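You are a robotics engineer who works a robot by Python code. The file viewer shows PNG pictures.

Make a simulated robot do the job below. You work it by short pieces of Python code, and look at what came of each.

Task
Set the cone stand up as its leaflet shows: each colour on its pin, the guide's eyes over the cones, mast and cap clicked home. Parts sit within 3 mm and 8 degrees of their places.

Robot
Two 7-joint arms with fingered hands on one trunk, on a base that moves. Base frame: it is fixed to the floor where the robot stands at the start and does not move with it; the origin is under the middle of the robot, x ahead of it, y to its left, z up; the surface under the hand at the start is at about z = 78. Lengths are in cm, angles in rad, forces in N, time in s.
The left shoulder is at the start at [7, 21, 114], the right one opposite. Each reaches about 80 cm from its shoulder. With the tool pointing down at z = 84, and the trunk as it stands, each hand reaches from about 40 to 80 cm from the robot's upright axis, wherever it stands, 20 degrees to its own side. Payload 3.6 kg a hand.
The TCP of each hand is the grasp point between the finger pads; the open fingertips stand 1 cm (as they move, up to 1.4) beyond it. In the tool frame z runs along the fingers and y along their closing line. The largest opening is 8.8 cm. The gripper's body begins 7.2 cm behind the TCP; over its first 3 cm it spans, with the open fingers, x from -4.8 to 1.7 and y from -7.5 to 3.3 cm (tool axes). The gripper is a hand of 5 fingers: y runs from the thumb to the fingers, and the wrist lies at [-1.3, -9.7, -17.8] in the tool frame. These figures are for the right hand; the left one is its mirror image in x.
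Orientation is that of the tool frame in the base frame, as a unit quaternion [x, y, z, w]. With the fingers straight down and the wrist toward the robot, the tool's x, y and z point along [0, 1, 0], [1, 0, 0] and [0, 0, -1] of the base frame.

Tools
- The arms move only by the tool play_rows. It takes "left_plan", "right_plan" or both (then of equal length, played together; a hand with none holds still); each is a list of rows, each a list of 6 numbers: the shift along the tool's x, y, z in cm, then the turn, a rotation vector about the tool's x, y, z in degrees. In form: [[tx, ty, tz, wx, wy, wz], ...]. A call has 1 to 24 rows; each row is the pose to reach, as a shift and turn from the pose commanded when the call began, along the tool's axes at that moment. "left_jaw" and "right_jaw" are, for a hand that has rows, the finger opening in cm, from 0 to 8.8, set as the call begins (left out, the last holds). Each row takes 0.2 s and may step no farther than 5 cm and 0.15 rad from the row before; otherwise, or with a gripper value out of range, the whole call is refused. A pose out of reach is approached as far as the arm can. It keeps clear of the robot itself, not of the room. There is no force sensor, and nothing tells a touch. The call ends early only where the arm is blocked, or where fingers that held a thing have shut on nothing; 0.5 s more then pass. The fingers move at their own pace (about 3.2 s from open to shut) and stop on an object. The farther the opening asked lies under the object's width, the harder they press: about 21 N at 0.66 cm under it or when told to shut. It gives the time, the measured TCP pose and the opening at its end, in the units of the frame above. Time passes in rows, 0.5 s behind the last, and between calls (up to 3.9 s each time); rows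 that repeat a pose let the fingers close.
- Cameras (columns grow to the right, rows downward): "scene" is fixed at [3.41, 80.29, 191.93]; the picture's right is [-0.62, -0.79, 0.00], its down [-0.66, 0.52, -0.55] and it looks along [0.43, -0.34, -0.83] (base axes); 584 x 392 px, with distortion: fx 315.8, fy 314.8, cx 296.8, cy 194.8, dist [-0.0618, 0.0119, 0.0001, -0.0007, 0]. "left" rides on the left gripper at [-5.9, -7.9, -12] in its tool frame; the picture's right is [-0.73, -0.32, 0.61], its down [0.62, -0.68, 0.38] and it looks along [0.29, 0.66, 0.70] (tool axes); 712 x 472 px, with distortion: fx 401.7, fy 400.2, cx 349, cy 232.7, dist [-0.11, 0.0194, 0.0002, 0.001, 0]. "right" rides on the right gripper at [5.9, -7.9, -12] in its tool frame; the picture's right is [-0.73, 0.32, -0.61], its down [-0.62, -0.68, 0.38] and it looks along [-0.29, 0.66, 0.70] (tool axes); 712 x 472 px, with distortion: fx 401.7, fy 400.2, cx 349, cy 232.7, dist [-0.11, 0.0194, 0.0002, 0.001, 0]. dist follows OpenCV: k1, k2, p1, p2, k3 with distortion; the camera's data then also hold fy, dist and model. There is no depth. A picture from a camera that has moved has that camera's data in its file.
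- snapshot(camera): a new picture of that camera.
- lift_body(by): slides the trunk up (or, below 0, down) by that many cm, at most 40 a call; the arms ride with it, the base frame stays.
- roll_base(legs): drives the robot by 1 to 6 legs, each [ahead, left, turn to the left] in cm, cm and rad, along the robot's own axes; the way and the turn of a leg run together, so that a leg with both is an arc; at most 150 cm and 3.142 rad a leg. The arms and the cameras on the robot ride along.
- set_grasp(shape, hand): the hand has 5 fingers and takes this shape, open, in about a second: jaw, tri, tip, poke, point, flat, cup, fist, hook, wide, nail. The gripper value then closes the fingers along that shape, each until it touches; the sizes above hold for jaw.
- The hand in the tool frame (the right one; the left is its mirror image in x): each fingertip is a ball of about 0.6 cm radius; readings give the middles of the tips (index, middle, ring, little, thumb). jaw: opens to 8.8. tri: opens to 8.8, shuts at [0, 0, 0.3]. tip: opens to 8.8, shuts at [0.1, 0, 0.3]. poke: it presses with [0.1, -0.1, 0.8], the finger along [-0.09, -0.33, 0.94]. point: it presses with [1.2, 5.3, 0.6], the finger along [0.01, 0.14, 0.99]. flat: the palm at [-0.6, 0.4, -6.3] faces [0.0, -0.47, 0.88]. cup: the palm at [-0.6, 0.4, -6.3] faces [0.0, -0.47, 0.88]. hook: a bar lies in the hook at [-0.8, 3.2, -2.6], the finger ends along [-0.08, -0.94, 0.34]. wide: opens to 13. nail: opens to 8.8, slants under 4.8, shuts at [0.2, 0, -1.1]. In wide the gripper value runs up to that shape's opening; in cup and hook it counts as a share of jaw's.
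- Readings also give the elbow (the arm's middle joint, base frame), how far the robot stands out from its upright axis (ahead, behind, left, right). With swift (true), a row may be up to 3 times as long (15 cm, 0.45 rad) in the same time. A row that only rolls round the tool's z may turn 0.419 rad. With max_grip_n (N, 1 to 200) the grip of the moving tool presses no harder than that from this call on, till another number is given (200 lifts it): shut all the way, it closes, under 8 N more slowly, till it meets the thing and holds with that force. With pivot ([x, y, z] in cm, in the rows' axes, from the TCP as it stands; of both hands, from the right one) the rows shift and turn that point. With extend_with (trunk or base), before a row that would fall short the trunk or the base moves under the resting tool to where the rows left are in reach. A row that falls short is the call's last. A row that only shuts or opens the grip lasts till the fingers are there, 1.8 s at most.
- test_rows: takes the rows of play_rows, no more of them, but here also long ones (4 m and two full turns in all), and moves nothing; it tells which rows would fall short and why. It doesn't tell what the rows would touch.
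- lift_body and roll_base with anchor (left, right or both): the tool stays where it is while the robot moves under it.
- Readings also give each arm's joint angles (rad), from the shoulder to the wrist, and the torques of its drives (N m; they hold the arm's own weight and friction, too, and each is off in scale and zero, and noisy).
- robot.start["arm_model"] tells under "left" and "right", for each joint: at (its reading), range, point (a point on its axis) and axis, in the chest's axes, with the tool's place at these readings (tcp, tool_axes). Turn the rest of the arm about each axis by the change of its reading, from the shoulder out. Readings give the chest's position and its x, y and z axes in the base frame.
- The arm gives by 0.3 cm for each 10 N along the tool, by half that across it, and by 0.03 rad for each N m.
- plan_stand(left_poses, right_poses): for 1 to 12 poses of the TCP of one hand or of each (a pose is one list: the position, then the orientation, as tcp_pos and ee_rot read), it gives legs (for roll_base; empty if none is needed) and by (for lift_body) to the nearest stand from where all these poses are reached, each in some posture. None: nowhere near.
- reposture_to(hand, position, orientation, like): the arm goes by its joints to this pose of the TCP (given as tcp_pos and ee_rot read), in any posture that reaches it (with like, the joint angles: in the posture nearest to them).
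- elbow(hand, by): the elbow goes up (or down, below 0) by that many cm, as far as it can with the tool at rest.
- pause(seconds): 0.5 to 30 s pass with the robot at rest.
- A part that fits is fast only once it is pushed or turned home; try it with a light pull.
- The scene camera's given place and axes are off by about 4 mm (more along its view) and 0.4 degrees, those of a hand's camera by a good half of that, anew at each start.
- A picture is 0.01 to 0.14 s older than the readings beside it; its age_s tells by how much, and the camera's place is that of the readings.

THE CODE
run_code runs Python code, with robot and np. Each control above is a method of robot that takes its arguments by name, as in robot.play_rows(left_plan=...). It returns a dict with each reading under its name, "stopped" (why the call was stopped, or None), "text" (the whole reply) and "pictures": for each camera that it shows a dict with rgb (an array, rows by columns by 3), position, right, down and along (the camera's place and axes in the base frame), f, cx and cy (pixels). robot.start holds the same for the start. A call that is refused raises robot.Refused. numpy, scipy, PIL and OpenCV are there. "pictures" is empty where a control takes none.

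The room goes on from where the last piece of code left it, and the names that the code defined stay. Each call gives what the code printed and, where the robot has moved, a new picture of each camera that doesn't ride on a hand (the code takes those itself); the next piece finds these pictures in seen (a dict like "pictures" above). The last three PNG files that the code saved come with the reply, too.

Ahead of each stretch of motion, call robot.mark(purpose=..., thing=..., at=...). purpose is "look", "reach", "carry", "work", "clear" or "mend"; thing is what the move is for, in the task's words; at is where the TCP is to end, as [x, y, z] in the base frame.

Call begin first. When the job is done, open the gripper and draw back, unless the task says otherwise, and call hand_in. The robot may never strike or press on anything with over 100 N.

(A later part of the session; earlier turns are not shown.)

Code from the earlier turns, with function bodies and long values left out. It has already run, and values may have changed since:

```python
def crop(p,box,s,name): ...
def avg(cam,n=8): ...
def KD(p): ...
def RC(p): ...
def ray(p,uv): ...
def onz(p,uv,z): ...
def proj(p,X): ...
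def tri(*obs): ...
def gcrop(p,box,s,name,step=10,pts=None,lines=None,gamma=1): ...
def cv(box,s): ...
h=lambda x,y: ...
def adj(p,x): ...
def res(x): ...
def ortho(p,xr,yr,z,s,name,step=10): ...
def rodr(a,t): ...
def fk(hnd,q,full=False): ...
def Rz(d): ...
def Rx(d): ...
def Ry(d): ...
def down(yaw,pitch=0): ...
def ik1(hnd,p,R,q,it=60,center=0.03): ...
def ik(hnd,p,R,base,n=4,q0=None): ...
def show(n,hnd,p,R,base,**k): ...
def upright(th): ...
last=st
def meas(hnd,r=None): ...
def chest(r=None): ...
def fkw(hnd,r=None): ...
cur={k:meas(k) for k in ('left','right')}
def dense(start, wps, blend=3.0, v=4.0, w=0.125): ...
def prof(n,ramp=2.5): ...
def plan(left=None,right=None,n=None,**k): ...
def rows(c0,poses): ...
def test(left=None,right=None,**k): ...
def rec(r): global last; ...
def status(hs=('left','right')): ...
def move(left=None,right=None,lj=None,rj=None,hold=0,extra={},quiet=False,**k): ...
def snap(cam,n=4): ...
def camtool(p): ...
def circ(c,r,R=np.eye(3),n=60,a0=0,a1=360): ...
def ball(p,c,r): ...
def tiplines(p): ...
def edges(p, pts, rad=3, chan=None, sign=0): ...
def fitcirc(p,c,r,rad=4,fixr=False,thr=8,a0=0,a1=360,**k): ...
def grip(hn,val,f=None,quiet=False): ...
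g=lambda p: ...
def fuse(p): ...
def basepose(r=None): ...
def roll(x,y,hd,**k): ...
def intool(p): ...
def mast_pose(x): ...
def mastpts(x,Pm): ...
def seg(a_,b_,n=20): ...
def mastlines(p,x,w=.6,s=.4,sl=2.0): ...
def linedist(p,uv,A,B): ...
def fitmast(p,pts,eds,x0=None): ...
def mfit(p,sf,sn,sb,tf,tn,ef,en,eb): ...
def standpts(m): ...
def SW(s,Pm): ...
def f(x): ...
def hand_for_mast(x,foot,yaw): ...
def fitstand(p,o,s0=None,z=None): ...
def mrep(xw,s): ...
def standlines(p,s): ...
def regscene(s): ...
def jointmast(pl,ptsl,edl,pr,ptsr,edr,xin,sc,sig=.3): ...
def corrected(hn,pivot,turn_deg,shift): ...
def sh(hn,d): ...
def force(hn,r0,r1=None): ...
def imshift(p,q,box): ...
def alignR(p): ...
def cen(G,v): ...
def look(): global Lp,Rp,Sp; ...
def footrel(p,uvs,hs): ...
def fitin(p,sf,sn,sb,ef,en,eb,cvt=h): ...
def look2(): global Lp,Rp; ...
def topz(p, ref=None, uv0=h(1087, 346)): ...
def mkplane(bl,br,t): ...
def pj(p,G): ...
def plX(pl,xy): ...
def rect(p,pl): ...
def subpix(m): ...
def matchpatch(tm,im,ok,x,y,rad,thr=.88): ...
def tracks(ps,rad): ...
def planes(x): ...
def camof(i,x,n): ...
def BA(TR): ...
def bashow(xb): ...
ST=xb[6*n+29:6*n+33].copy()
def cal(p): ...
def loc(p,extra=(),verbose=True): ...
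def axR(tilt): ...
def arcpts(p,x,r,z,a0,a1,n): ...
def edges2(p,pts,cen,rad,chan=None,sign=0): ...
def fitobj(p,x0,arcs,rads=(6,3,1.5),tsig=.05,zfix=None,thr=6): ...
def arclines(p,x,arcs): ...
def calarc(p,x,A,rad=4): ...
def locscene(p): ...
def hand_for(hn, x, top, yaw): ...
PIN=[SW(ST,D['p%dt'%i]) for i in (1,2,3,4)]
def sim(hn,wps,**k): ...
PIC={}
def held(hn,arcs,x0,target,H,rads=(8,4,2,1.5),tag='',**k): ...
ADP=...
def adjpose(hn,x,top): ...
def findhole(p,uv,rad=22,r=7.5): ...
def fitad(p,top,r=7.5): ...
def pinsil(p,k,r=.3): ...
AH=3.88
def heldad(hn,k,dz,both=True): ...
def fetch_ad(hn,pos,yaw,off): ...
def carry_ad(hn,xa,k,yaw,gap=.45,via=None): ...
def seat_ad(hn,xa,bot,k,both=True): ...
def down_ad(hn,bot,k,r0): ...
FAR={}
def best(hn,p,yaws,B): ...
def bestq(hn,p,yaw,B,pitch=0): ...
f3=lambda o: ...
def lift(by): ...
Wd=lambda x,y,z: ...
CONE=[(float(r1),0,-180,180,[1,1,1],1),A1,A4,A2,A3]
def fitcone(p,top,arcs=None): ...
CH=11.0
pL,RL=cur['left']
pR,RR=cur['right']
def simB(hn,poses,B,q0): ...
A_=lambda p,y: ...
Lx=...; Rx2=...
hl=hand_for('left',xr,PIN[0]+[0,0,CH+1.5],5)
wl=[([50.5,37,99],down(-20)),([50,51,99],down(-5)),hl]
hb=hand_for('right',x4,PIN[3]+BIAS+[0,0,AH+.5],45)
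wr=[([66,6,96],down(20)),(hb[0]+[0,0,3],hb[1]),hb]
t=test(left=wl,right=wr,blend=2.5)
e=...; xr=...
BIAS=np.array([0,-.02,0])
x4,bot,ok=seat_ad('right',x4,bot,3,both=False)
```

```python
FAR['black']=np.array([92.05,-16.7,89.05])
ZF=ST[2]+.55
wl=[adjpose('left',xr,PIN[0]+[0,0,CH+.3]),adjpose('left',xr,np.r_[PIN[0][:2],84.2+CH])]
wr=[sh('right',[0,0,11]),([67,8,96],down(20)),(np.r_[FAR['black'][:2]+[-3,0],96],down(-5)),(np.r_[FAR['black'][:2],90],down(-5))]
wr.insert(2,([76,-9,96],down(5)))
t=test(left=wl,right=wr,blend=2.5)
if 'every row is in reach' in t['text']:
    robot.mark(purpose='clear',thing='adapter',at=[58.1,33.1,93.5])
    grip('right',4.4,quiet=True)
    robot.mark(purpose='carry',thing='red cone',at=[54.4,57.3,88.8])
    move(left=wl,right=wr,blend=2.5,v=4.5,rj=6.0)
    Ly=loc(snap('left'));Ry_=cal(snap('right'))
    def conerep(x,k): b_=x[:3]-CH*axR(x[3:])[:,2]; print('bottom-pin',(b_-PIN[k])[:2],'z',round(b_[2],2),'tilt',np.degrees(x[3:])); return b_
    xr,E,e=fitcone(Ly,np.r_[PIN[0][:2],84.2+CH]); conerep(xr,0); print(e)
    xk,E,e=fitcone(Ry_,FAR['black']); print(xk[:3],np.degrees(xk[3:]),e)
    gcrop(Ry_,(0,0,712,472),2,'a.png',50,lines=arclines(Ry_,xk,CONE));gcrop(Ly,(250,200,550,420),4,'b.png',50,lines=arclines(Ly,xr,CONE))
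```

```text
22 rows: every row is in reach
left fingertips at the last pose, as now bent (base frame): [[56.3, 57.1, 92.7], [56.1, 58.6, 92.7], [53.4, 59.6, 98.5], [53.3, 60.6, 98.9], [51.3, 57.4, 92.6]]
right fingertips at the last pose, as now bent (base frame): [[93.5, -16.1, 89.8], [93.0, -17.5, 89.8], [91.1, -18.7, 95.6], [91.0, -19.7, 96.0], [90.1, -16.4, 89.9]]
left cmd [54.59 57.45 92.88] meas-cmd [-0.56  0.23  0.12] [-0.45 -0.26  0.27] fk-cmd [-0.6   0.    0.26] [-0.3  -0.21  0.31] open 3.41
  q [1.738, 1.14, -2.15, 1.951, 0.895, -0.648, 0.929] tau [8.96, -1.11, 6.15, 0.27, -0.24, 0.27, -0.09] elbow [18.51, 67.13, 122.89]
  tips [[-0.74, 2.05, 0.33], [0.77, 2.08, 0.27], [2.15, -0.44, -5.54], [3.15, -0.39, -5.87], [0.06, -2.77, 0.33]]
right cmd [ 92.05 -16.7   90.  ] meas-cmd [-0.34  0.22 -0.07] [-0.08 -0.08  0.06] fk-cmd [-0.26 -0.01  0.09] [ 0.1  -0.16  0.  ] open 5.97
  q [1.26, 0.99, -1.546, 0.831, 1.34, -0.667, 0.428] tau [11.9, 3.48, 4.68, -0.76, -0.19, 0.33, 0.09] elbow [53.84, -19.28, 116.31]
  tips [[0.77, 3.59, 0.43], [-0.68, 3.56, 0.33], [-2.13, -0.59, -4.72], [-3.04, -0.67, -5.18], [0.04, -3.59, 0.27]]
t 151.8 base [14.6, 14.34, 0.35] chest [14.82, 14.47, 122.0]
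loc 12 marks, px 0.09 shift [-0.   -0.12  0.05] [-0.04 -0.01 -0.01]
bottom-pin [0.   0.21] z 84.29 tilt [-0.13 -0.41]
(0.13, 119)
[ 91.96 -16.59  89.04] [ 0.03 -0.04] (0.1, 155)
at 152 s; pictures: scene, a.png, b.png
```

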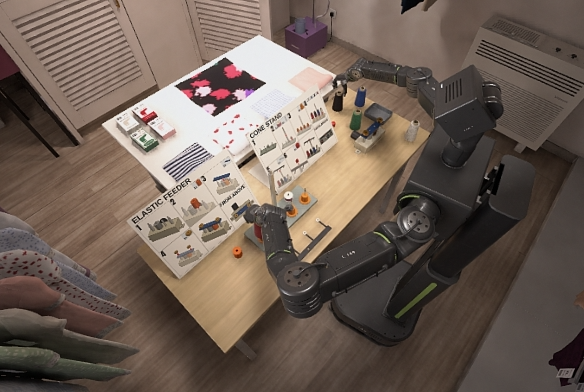

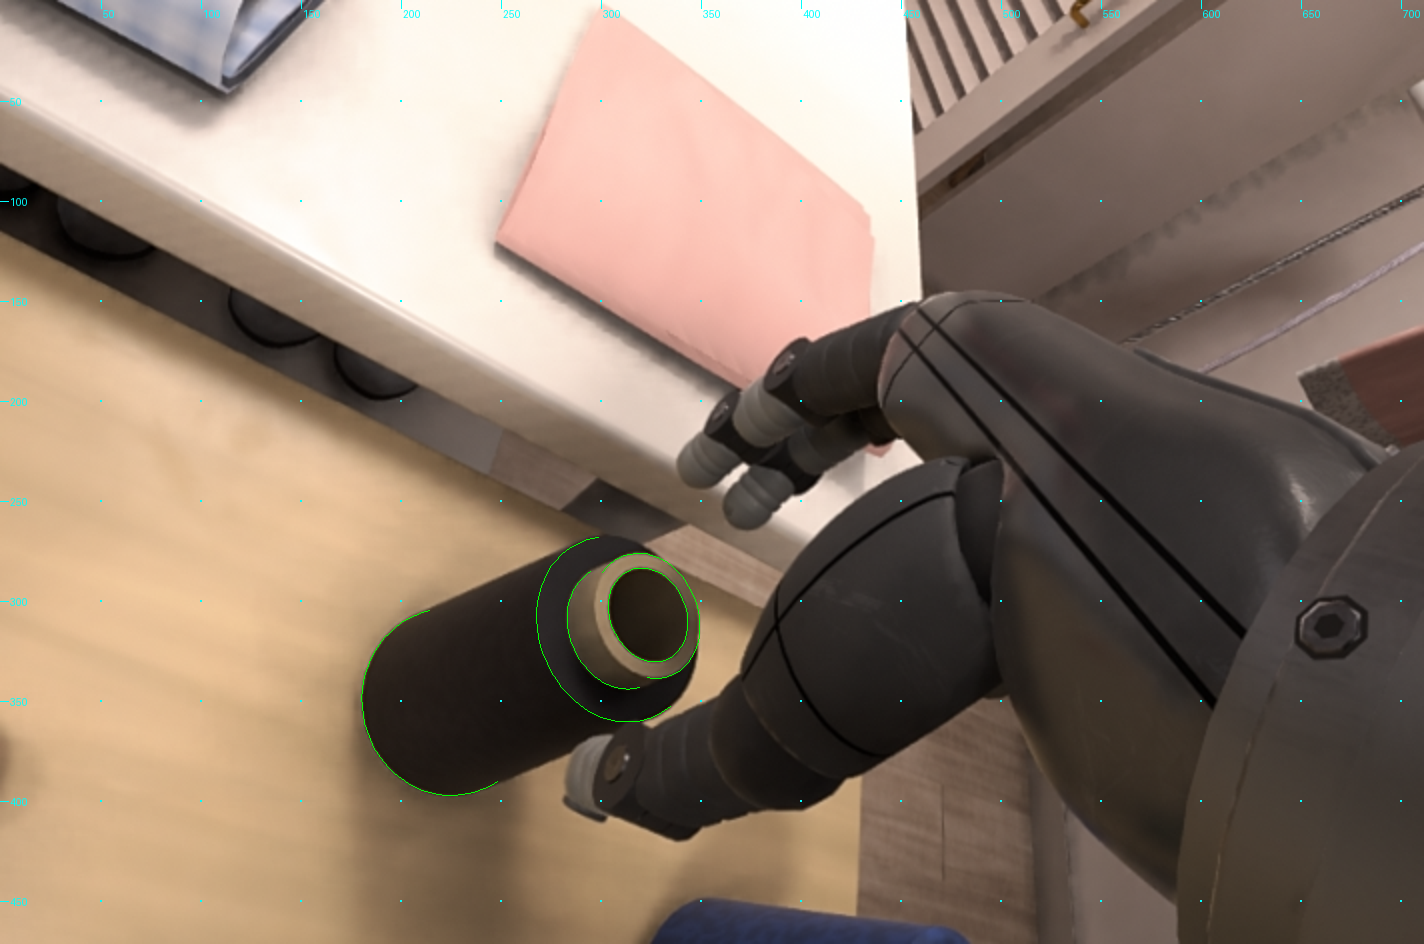

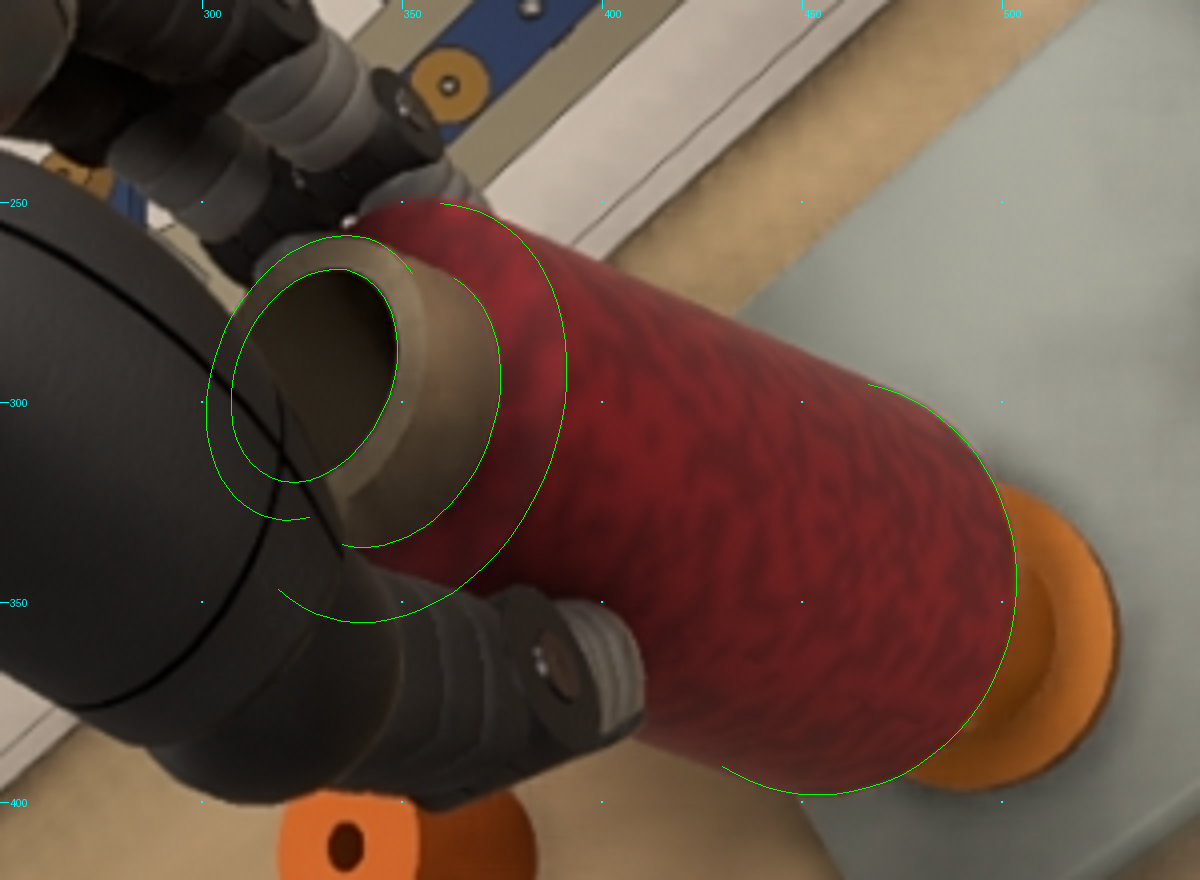

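```python
r0=last
move(left=[sh('left',[0,-.23,-.3]),sh('left',[0,-.23,-4.0])],right=[([92.2,-16.8,86.65],down(-5))],v=1.2,blend=0,quiet=True)
print('F',force('left',r0))
Ly=loc(snap('left')); xr,E,e=fitcone(Ly,np.r_[PIN[0][:2],80.3+CH]); conerep(xr,0); print(e)
robot.mark(purpose='reach',thing='black cone',at=[92.2,-16.8,86.65])
grip('right',0,9)
Ry_=cal(snap('right')); xk,E,e=fitcone(Ry_,xk[:3]); print(xk[:3],np.degrees(xk[3:]),e)
gcrop(Ry_,(150,200,450,420),4,'a.png',50,lines=arclines(Ry_,xk,CONE));gcrop(Ly,(250,200,550,420),4,'b.png',50,lines=arclines(Ly,xr,CONE))
```

```text
F [ 1.26  0.3  -1.63]
loc 9 marks, px 0.06 shift [ 0.   -0.    0.09] [ 0.16 -0.   -0.1 ]
bottom-pin [ 0.07 -0.  ] z 80.27 tilt [ 0.26 -0.57]
(0.13, 113)
right cmd [ 92.2  -16.8   86.65] meas-cmd [-0.28  0.01  0.02] [-0.08 -0.08  0.06] fk-cmd [-0.4  -0.09  0.12] [ 0.05 -0.11  0.  ] open 3.4
  q [1.187, 0.918, -1.515, 0.698, 1.398, -0.604, 0.342] tau [11.94, 3.86, 3.98, -0.73, -0.06, 0.44, 0.04] elbow [54.23, -17.3, 114.06]
  tips [[0.74, 2.27, 0.3], [-0.72, 1.99, 0.28], [-1.99, -0.56, -5.1], [-3.0, -0.71, -5.52], [0.02, -2.7, 0.19]]
t 155.5 base [14.6, 14.34, 0.35] chest [14.65, 14.52, 121.91]
[ 91.98 -16.61  89.04] [-0.01  0.12] (0.13, 135)
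at 155 s; pictures: scene, a.png, b.png
```

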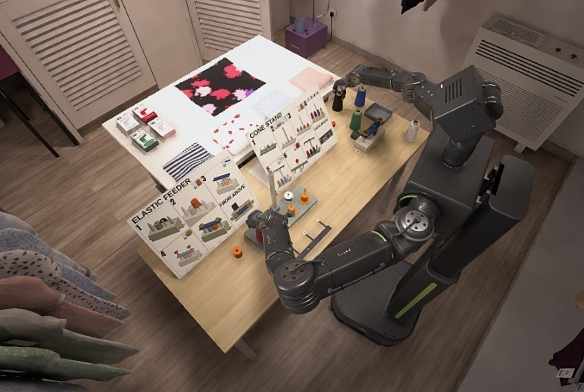

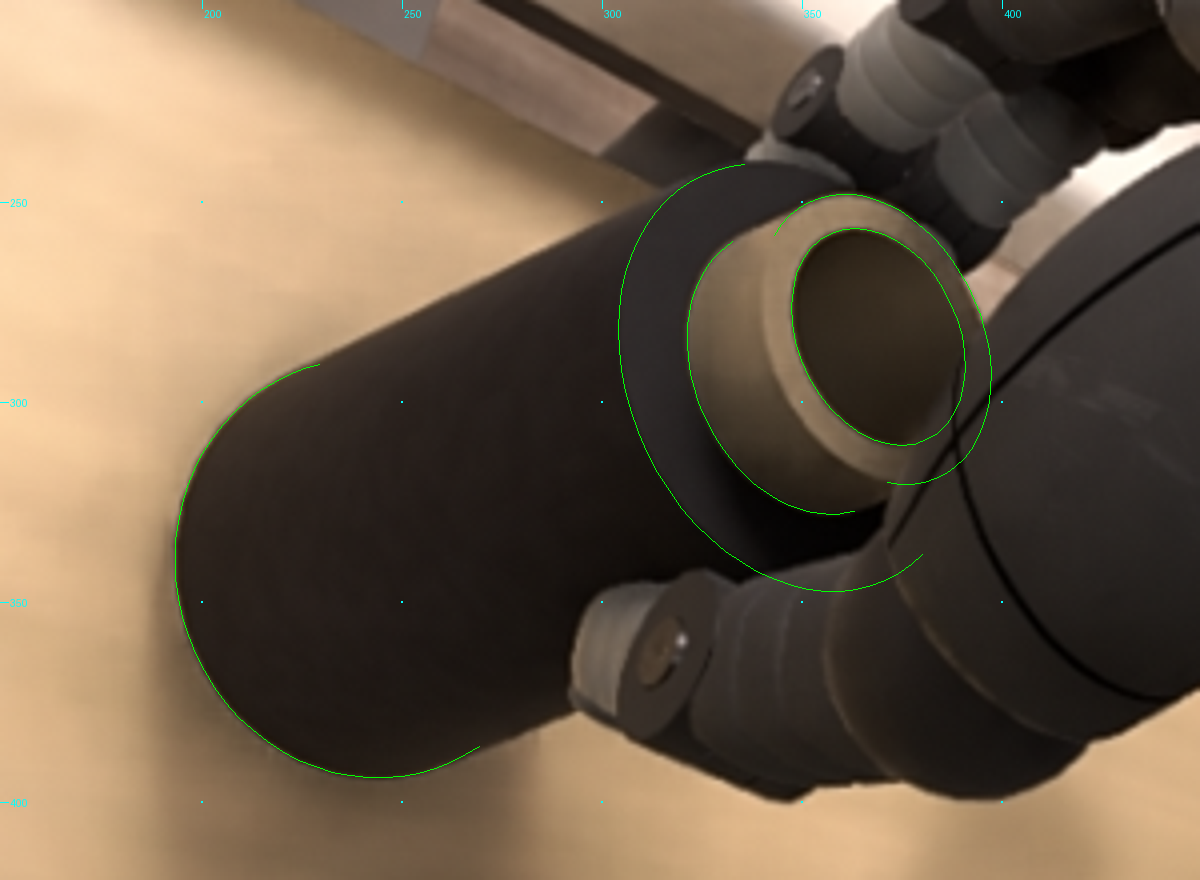

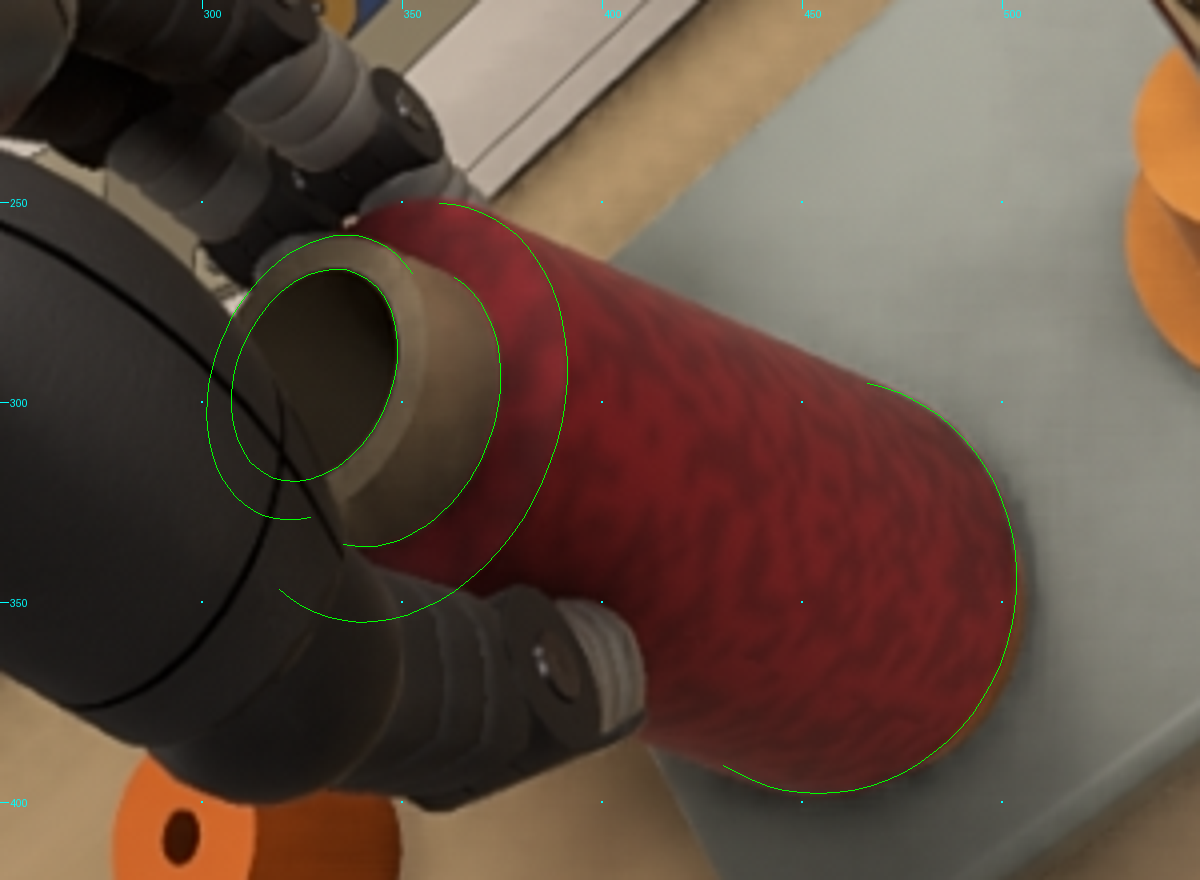

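```python
hk=hand_for('right',xk,PIN[1]+[0,0,CH+1.0],64); pR,RR=cur['right']
wr=[(pR+[-1,0,14.5],RR),([78,-9,101],down(12)),([67,9,101],down(38)),([54,30,100],down(55)),([50.5,43,99.5],down(64)),(hk[0]+[0,0,1.2],hk[1]),hk]
wl=[sh('left',[0,0,7]),([40,69,98],down(-55))]
t=test(left=wl,right=wr,blend=2)
def hovercone(k,top,arcs=None):
    p=loc(snap('right')); PIC['right']=p; x,E,e=fitcone(p,top,arcs); print(e); b_=conerep(x,k)
    gcrop(p,(0,0,712,472),2,'a.png',50,lines=arclines(p,x,CONE)); return x,b_
if 'every row is in reach' in t['text']:
    robot.mark(purpose='clear',thing='red cone',at=[40,69,98])
    grip('left',5.8,quiet=True)
    robot.mark(purpose='carry',thing='black cone',at=[55.3,49.3,88.9])
    move(left=wl,right=wr,blend=2,v=4.5)
    xk,b_=hovercone(1,PIN[1]+[0,0,CH+1])
    Lz=loc(snap('left')); gcrop(Lz,(0,0,712,472),2,'b.png',50)
```

```text
27 rows: every row is in reach
left fingertips at the last pose, as now bent (base frame): [[40.1, 67.0, 97.7], [41.2, 67.9, 97.7], [40.9, 70.7, 103.5], [41.7, 71.2, 103.9], [37.8, 71.4, 97.7]]
right fingertips at the last pose, as now bent (base frame): [[55.8, 52.0, 97.4], [56.9, 51.1, 97.4], [56.9, 48.2, 102.8], [57.8, 47.7, 103.3], [54.2, 47.2, 97.5]]
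left cmd [40. 69. 98.] meas-cmd [-0.61 -0.07 -0.12] [-0.22 -0.43  0.53] fk-cmd [-0.66 -0.23  0.16] [-0.02 -0.68  0.54] open 5.93
  q [1.77, 1.506, -1.974, 1.587, 2.239, -1.19, -1.424] tau [5.88, -3.16, 5.84, -0.2, 0.57, 0.07, -0.04] elbow [7.69, 66.76, 121.75]
  tips [[-0.82, 3.33, 0.34], [0.71, 3.56, 0.39], [2.12, -0.57, -4.75], [3.12, -0.71, -5.15], [0.03, -3.57, 0.29]]
right cmd [55.6  49.51 97.72] meas-cmd [-0.23  0.44  0.06] [-0.03 -0.1  -0.02] fk-cmd [-0.37  0.16  0.24] [ 0.09 -0.08 -0.17] open 3.26
  q [1.436, -0.037, -1.611, 1.386, 0.99, -1.021, 0.808] tau [13.09, -0.82, 6.26, 0.39, -0.31, 0.39, 0.02] elbow [55.08, 11.0, 118.09]
  tips [[0.69, 2.31, 0.41], [-0.72, 1.99, 0.28], [-2.14, -0.51, -5.41], [-3.07, -0.65, -5.85], [0.05, -2.54, 0.28]]
t 163.4 base [14.6, 14.34, 0.35] chest [14.56, 14.77, 122.02]
loc: no marks
(0.36, 48)
bottom-pin [-0.22  0.74] z 89.3 tilt [3.93 1.71]
loc 27 marks, px 0.1 shift [0.07 0.17 0.04] [0.05 0.09 0.05]
at 163 s; pictures: scene, a.png, b.png
```

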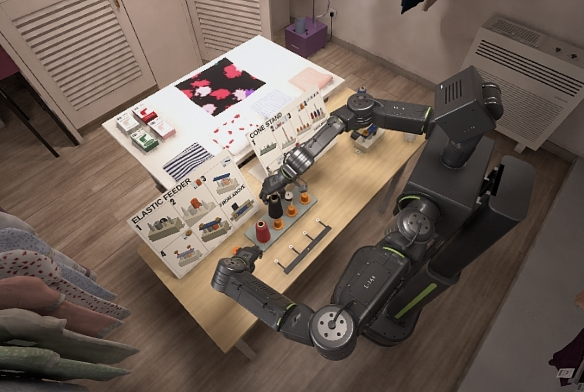

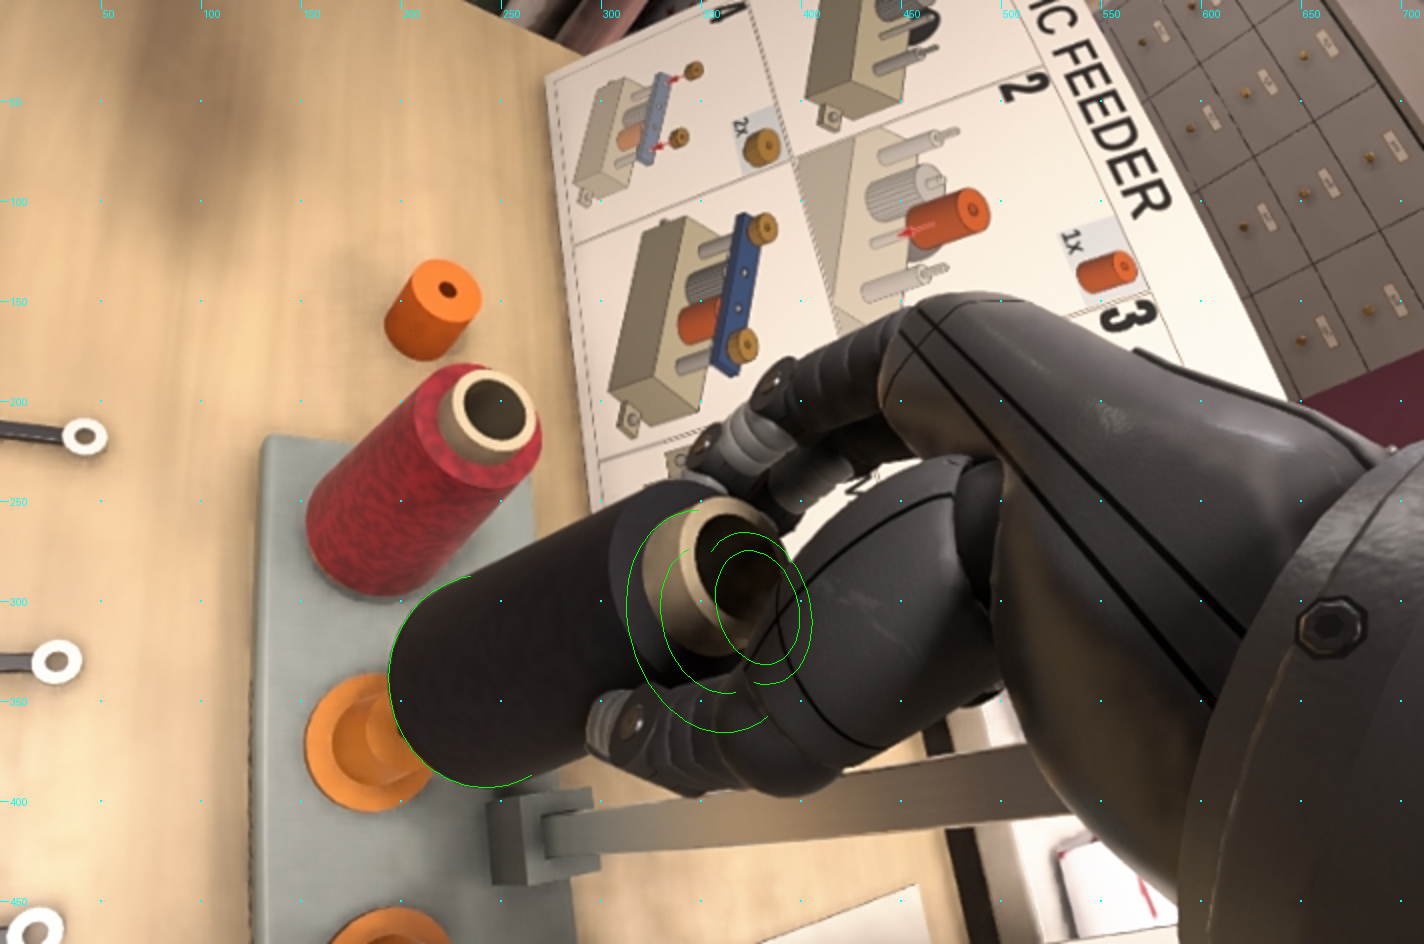

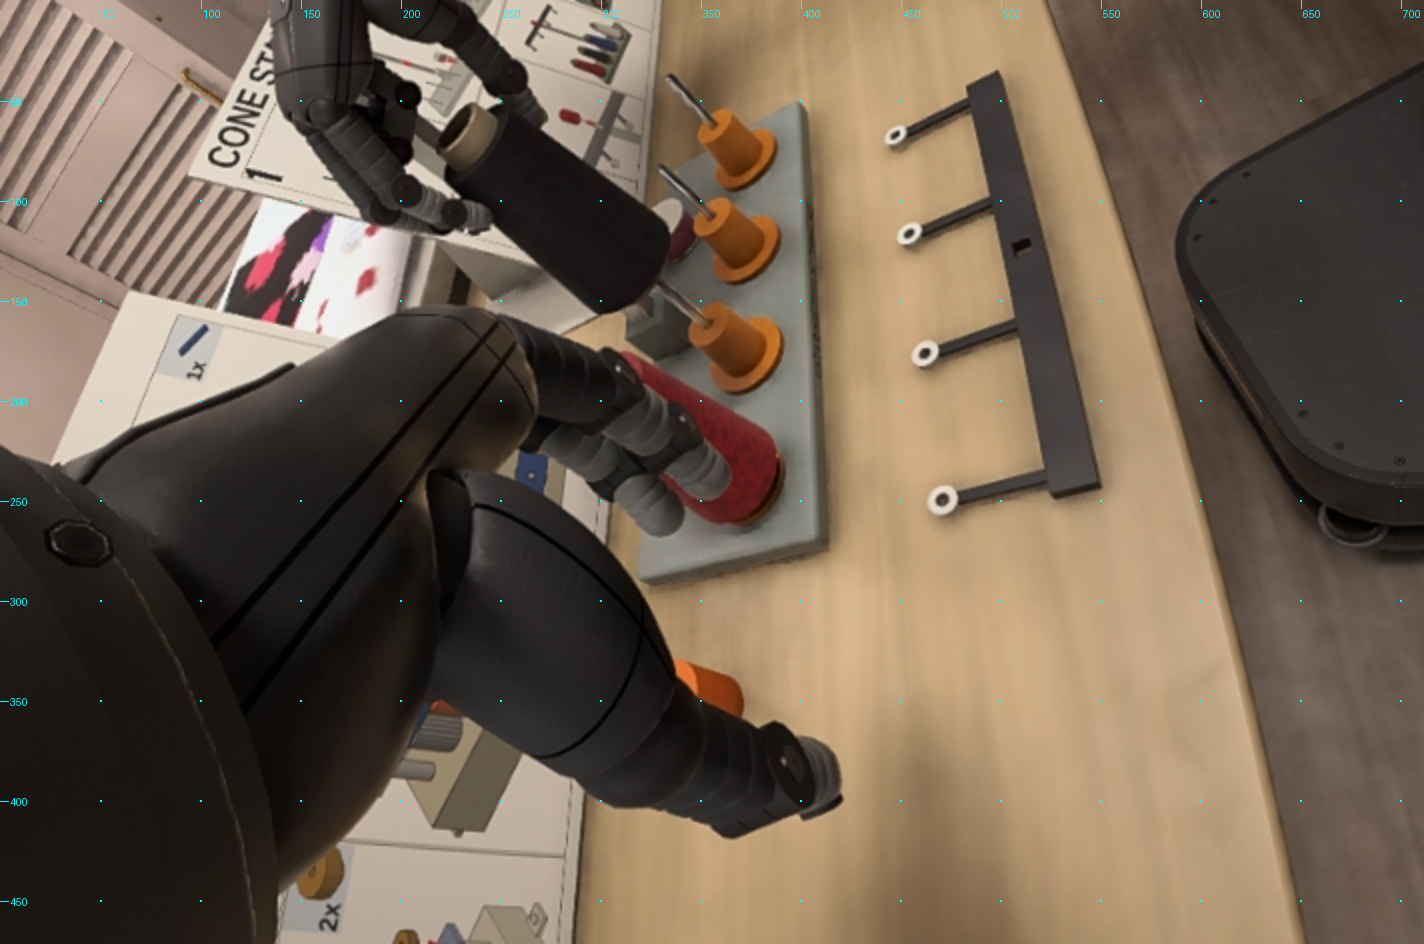

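```python
def carryx(x,p0,p1):
    R=RC(p1)@RC(p0).T; ax=R@axR(x[3:])[:,2]; return np.r_[p1['position']+R@(x[:3]-p0['position']),-ax[1],ax[0]]
def conenow(k,x,p0,arcs=CONE):
    p=loc(snap('right'),verbose=False); x,E,e=fitobj(p,carryx(x,p0,p),arcs,rads=(6,3,1.5),thr=3); print('own',e,end=' '); b_=conerep(x,k)
    q=loc(snap('left'),verbose=False); x2,E,e2=fitobj(q,x,arcs,rads=(4,2,1.5),thr=3,zfix=x[2]); print('other',e2,end=' '); conerep(x2,k)
    gcrop(p,(130,200,450,440),4,'a.png',50,lines=arclines(p,x,CONE)); gcrop(q,(180,0,440,290),4,'b.png',50,lines=arclines(q,x,CONE))
    return x,b_,p
xk,b_,pk=conenow(1,fitcone(Ry_,[91.98,-16.61,89.04])[0],Ry_)
xr,E,e=fitcone(pk,np.r_[PIN[0][:2],91.3]); print('red',e); conerep(xr,0)
```

```text
loc: no marks
own (0.15, 136) bottom-pin [-0.14  0.68] z 89.13 tilt [-0.09 -0.12]
other (0.21, 120) bottom-pin [-0.05  0.34] z 89.14 tilt [-0.36 -0.55]
red (0.11, 173)
bottom-pin [-0.02  0.2 ] z 80.13 tilt [-0.02  0.15]
at 163 s; pictures: a.png, b.png
```

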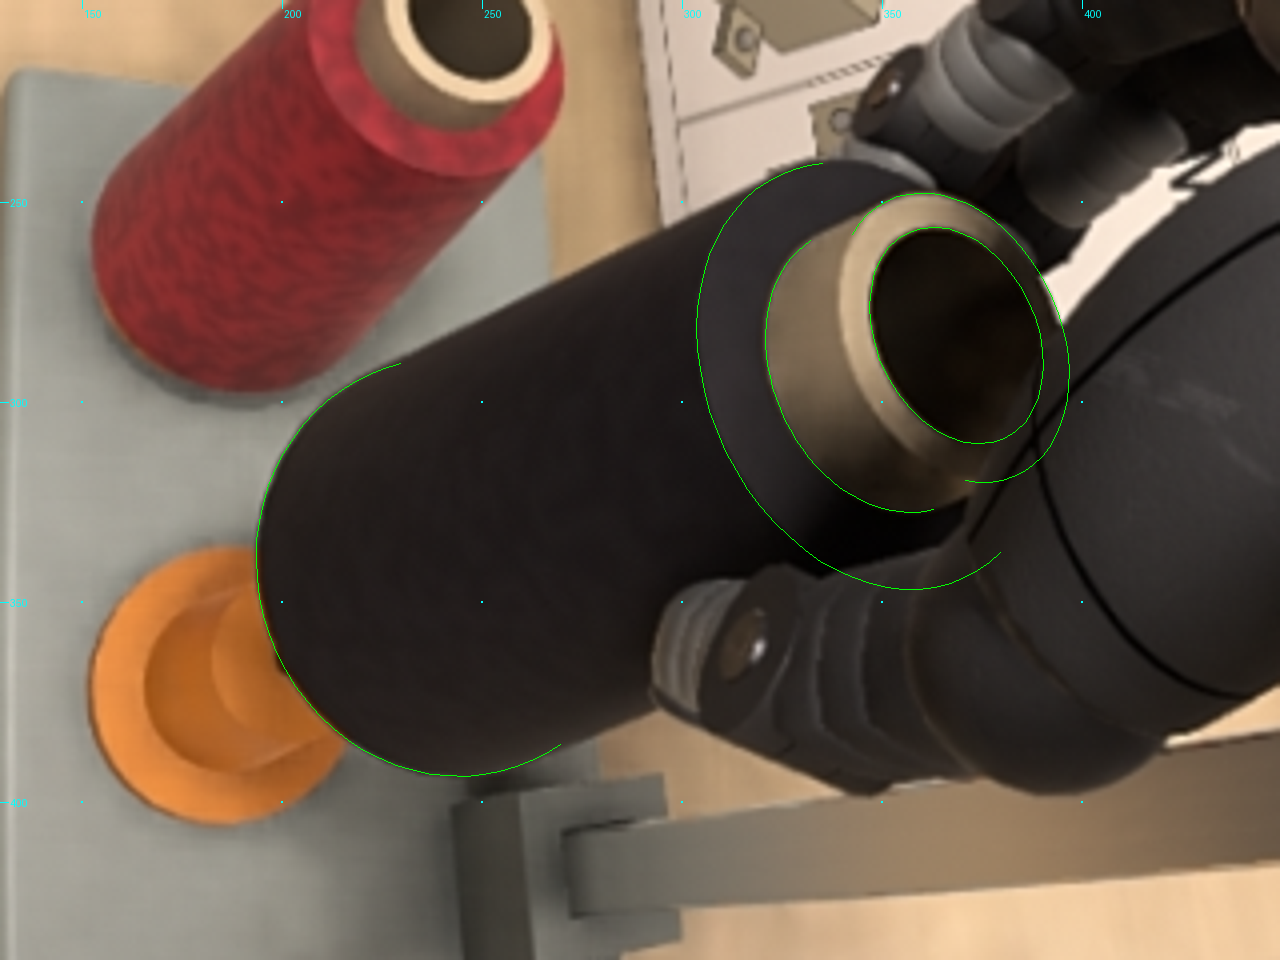

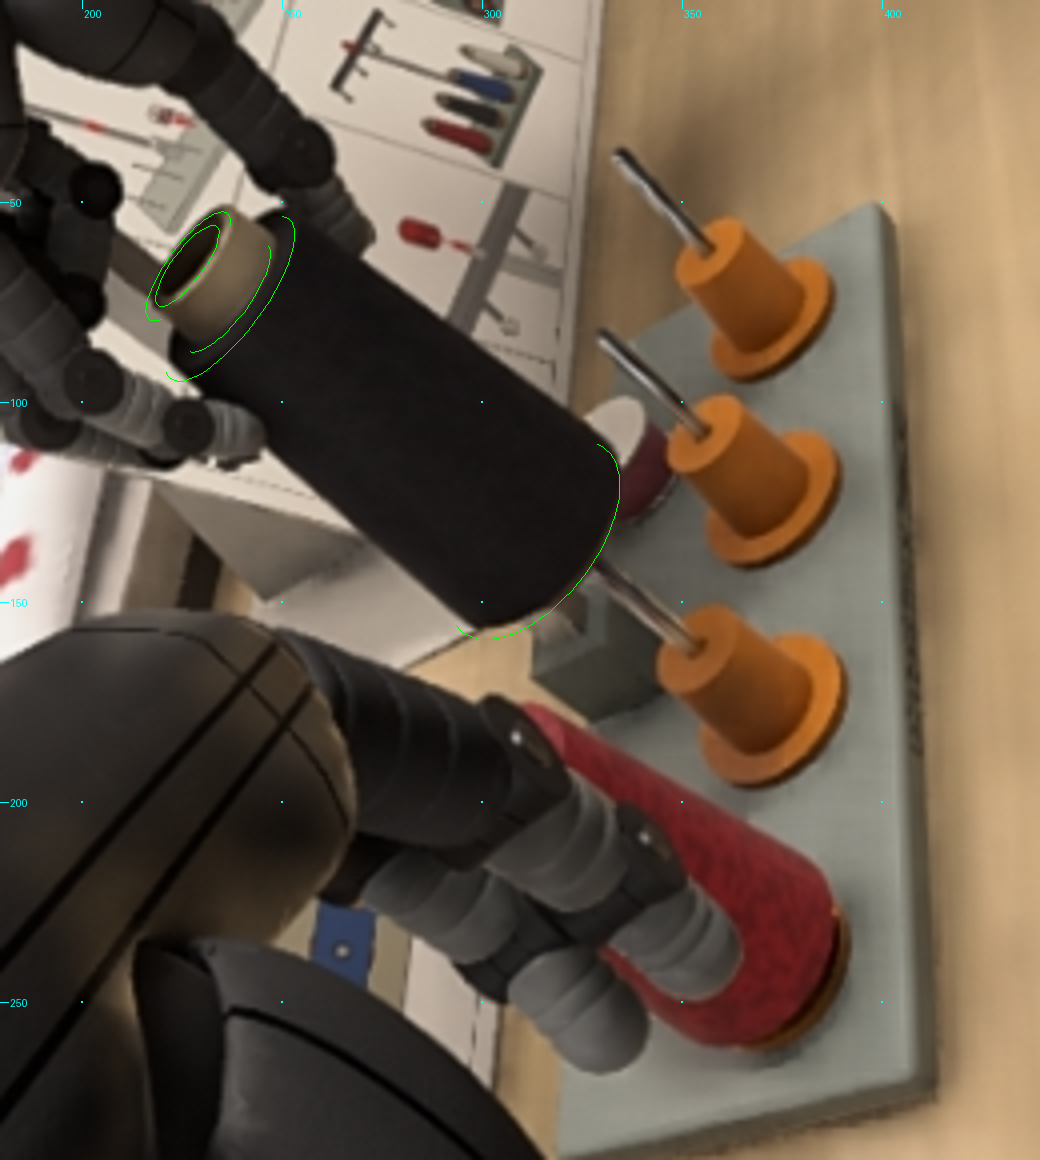

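```python
import inspect
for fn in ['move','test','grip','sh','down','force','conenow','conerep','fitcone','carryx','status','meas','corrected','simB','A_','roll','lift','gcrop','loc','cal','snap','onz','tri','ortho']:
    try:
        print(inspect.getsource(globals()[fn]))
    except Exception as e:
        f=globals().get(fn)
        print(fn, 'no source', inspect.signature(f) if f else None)
print(cur)
print(status())
```

```text
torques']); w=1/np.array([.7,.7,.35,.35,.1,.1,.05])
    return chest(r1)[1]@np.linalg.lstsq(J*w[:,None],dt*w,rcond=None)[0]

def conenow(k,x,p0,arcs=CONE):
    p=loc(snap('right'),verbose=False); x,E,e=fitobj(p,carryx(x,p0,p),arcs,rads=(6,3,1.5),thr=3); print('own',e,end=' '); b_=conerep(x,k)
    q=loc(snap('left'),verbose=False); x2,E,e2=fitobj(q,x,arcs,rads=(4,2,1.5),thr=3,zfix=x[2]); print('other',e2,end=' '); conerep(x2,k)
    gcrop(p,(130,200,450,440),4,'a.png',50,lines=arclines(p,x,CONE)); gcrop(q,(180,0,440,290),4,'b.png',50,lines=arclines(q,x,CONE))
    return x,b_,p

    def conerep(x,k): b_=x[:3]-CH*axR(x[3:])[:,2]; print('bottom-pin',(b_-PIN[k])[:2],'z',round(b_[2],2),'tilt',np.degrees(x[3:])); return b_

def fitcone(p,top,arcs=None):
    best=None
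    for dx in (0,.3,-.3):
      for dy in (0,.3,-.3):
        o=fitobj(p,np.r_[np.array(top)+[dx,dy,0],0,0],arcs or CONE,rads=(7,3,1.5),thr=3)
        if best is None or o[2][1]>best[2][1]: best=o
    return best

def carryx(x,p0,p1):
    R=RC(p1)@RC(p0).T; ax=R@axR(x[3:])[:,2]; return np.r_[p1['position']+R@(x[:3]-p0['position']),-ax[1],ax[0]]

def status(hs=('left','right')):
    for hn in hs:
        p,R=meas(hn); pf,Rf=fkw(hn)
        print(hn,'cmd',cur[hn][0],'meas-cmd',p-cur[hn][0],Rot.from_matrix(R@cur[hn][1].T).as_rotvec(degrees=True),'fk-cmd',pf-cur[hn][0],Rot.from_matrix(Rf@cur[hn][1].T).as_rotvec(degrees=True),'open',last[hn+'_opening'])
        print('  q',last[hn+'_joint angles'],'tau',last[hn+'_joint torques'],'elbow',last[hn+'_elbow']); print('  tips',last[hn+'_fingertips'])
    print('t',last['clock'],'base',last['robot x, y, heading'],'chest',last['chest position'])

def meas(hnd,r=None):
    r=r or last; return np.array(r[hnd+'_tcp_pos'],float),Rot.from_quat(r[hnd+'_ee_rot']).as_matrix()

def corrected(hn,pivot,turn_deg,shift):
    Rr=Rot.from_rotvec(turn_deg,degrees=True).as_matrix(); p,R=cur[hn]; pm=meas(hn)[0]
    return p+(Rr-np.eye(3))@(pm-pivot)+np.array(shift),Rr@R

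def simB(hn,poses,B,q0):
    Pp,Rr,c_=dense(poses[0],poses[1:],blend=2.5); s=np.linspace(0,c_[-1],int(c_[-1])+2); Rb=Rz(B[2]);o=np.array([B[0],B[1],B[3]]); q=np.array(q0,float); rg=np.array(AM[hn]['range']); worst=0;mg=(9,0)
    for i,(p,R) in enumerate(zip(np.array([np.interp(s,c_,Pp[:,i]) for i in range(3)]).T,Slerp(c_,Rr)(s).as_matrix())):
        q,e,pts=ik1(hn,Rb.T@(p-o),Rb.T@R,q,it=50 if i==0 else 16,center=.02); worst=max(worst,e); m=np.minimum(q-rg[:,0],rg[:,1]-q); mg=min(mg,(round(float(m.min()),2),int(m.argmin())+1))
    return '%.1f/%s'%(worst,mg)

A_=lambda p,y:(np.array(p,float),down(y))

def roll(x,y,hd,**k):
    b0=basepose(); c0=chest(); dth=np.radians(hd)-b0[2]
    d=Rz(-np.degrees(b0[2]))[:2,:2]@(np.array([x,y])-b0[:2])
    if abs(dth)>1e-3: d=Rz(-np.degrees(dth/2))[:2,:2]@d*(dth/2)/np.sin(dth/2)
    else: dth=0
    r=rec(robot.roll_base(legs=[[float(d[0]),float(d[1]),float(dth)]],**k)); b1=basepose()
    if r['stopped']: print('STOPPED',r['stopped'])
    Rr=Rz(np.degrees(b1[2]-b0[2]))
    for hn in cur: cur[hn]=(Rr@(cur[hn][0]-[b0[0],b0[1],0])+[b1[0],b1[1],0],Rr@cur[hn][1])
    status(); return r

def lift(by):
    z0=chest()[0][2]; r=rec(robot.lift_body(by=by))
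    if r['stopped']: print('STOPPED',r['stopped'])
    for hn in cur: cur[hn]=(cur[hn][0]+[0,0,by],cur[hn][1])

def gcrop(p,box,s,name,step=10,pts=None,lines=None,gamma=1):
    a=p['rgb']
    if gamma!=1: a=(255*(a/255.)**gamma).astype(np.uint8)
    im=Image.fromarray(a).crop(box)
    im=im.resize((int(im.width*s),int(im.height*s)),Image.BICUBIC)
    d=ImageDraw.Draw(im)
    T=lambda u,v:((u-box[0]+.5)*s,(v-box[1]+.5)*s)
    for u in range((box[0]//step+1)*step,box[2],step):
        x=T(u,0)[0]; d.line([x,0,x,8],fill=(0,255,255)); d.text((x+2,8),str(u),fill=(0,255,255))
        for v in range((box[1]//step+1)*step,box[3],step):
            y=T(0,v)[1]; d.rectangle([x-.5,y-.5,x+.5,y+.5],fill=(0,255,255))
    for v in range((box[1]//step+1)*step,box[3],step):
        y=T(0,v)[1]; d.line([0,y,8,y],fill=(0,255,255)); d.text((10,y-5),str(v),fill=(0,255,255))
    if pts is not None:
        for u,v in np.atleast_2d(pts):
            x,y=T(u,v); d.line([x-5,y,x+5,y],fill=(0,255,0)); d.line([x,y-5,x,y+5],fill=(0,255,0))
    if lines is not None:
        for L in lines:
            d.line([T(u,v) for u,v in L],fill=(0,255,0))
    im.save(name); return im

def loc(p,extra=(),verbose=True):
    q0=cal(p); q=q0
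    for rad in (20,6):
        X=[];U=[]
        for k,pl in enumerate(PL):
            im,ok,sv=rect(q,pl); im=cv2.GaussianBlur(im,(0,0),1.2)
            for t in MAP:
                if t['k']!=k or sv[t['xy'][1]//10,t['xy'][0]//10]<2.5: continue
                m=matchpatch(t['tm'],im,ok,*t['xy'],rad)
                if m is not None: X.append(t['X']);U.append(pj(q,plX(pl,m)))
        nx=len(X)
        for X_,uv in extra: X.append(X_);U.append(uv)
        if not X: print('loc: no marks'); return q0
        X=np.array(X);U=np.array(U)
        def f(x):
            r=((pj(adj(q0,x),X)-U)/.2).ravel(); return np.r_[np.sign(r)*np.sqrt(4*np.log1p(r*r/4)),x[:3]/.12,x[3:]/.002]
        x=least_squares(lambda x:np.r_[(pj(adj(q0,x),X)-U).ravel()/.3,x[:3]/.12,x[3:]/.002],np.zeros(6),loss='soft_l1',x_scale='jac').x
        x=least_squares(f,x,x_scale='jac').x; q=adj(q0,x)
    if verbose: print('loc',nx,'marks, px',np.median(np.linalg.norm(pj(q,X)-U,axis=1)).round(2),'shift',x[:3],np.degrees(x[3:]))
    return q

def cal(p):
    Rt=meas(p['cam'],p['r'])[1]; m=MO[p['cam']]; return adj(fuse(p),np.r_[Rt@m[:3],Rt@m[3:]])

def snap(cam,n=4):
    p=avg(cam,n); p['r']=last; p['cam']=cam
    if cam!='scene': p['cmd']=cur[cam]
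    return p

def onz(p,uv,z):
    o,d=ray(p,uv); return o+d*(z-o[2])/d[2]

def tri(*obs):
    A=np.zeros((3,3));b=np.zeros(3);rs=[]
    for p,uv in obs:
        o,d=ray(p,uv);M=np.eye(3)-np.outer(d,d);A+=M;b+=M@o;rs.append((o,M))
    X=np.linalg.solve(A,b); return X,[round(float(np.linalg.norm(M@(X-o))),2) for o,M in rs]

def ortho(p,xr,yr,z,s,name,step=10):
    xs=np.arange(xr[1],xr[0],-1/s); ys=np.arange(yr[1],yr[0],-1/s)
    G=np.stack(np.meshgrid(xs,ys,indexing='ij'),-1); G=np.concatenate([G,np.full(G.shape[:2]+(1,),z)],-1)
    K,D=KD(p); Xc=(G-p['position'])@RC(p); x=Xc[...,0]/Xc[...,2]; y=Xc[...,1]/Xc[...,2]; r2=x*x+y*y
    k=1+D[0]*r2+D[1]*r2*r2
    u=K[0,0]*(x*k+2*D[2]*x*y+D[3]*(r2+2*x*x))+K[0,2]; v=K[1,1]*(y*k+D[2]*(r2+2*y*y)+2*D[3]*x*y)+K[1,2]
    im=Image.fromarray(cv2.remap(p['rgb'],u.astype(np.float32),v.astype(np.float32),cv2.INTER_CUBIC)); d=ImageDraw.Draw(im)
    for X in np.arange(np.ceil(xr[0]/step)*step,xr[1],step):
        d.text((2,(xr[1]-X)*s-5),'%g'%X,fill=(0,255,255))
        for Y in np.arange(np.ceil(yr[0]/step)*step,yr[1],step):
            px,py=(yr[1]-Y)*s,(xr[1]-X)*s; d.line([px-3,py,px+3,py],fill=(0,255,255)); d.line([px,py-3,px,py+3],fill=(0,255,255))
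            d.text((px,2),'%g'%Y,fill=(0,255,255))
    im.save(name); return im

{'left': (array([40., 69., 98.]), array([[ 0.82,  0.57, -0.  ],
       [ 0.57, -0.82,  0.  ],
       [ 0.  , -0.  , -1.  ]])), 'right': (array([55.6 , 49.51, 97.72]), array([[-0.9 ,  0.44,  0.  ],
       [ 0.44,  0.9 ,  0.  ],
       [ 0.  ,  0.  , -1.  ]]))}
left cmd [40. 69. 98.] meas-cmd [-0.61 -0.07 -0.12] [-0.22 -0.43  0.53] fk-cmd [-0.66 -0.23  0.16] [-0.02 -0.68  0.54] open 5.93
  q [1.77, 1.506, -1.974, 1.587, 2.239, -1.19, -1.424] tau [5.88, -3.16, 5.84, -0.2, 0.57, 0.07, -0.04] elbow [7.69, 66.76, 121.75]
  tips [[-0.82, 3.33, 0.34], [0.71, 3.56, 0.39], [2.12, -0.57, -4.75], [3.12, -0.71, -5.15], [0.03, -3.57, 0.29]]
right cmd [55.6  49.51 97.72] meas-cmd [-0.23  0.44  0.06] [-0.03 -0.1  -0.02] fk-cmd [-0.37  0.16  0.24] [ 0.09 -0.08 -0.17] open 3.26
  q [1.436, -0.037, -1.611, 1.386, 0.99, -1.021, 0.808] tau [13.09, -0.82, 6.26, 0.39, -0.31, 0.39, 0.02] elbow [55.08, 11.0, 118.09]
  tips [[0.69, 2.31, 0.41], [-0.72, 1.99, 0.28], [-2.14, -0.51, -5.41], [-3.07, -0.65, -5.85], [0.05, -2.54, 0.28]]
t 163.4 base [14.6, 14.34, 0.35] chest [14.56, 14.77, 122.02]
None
at 163 s; pictures: none, as the robot has not moved
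```

```python
robot.mark(purpose='carry',thing='black cone',at=[55.7,49.06,88.9])
r0=last
w1=sh('right',[0.1,-0.45,-0.6]); w2=sh('right',[0.1,-0.45,-4.9])
move(right=[w1,w2],v=1.2,blend=0.3)
print('F',force('right',r0))
xk,b_,pk=conenow(1,xk,pk)
```

```text
right cmd [55.7  49.06 92.82] meas-cmd [-0.23  0.13  0.02] [-0.06 -0.21 -0.02] fk-cmd [-0.36 -0.06  0.15] [ 0.05 -0.05 -0.17] open 3.26
  q [1.316, -0.024, -1.618, 1.365, 0.878, -0.983, 0.799] tau [13.71, -1.66, 6.29, 1.26, -0.35, 0.3, 0.08] elbow [54.58, 10.67, 114.22]
  tips [[0.69, 2.31, 0.41], [-0.72, 1.99, 0.28], [-2.14, -0.51, -5.41], [-3.07, -0.65, -5.85], [0.05, -2.54, 0.28]]
t 165.3 base [14.6, 14.34, 0.35] chest [14.54, 14.78, 121.91]
F [-0.78 -1.2   1.63]
loc: no marks
own (0.12, 142) bottom-pin [-0.07  0.01] z 84.14 tilt [-0.1 -0.1]
other (0.17, 103) bottom-pin [ 0.06 -0.28] z 84.14 tilt [-0.34 -0.4 ]
at 165 s; pictures: scene, a.png, b.png
```

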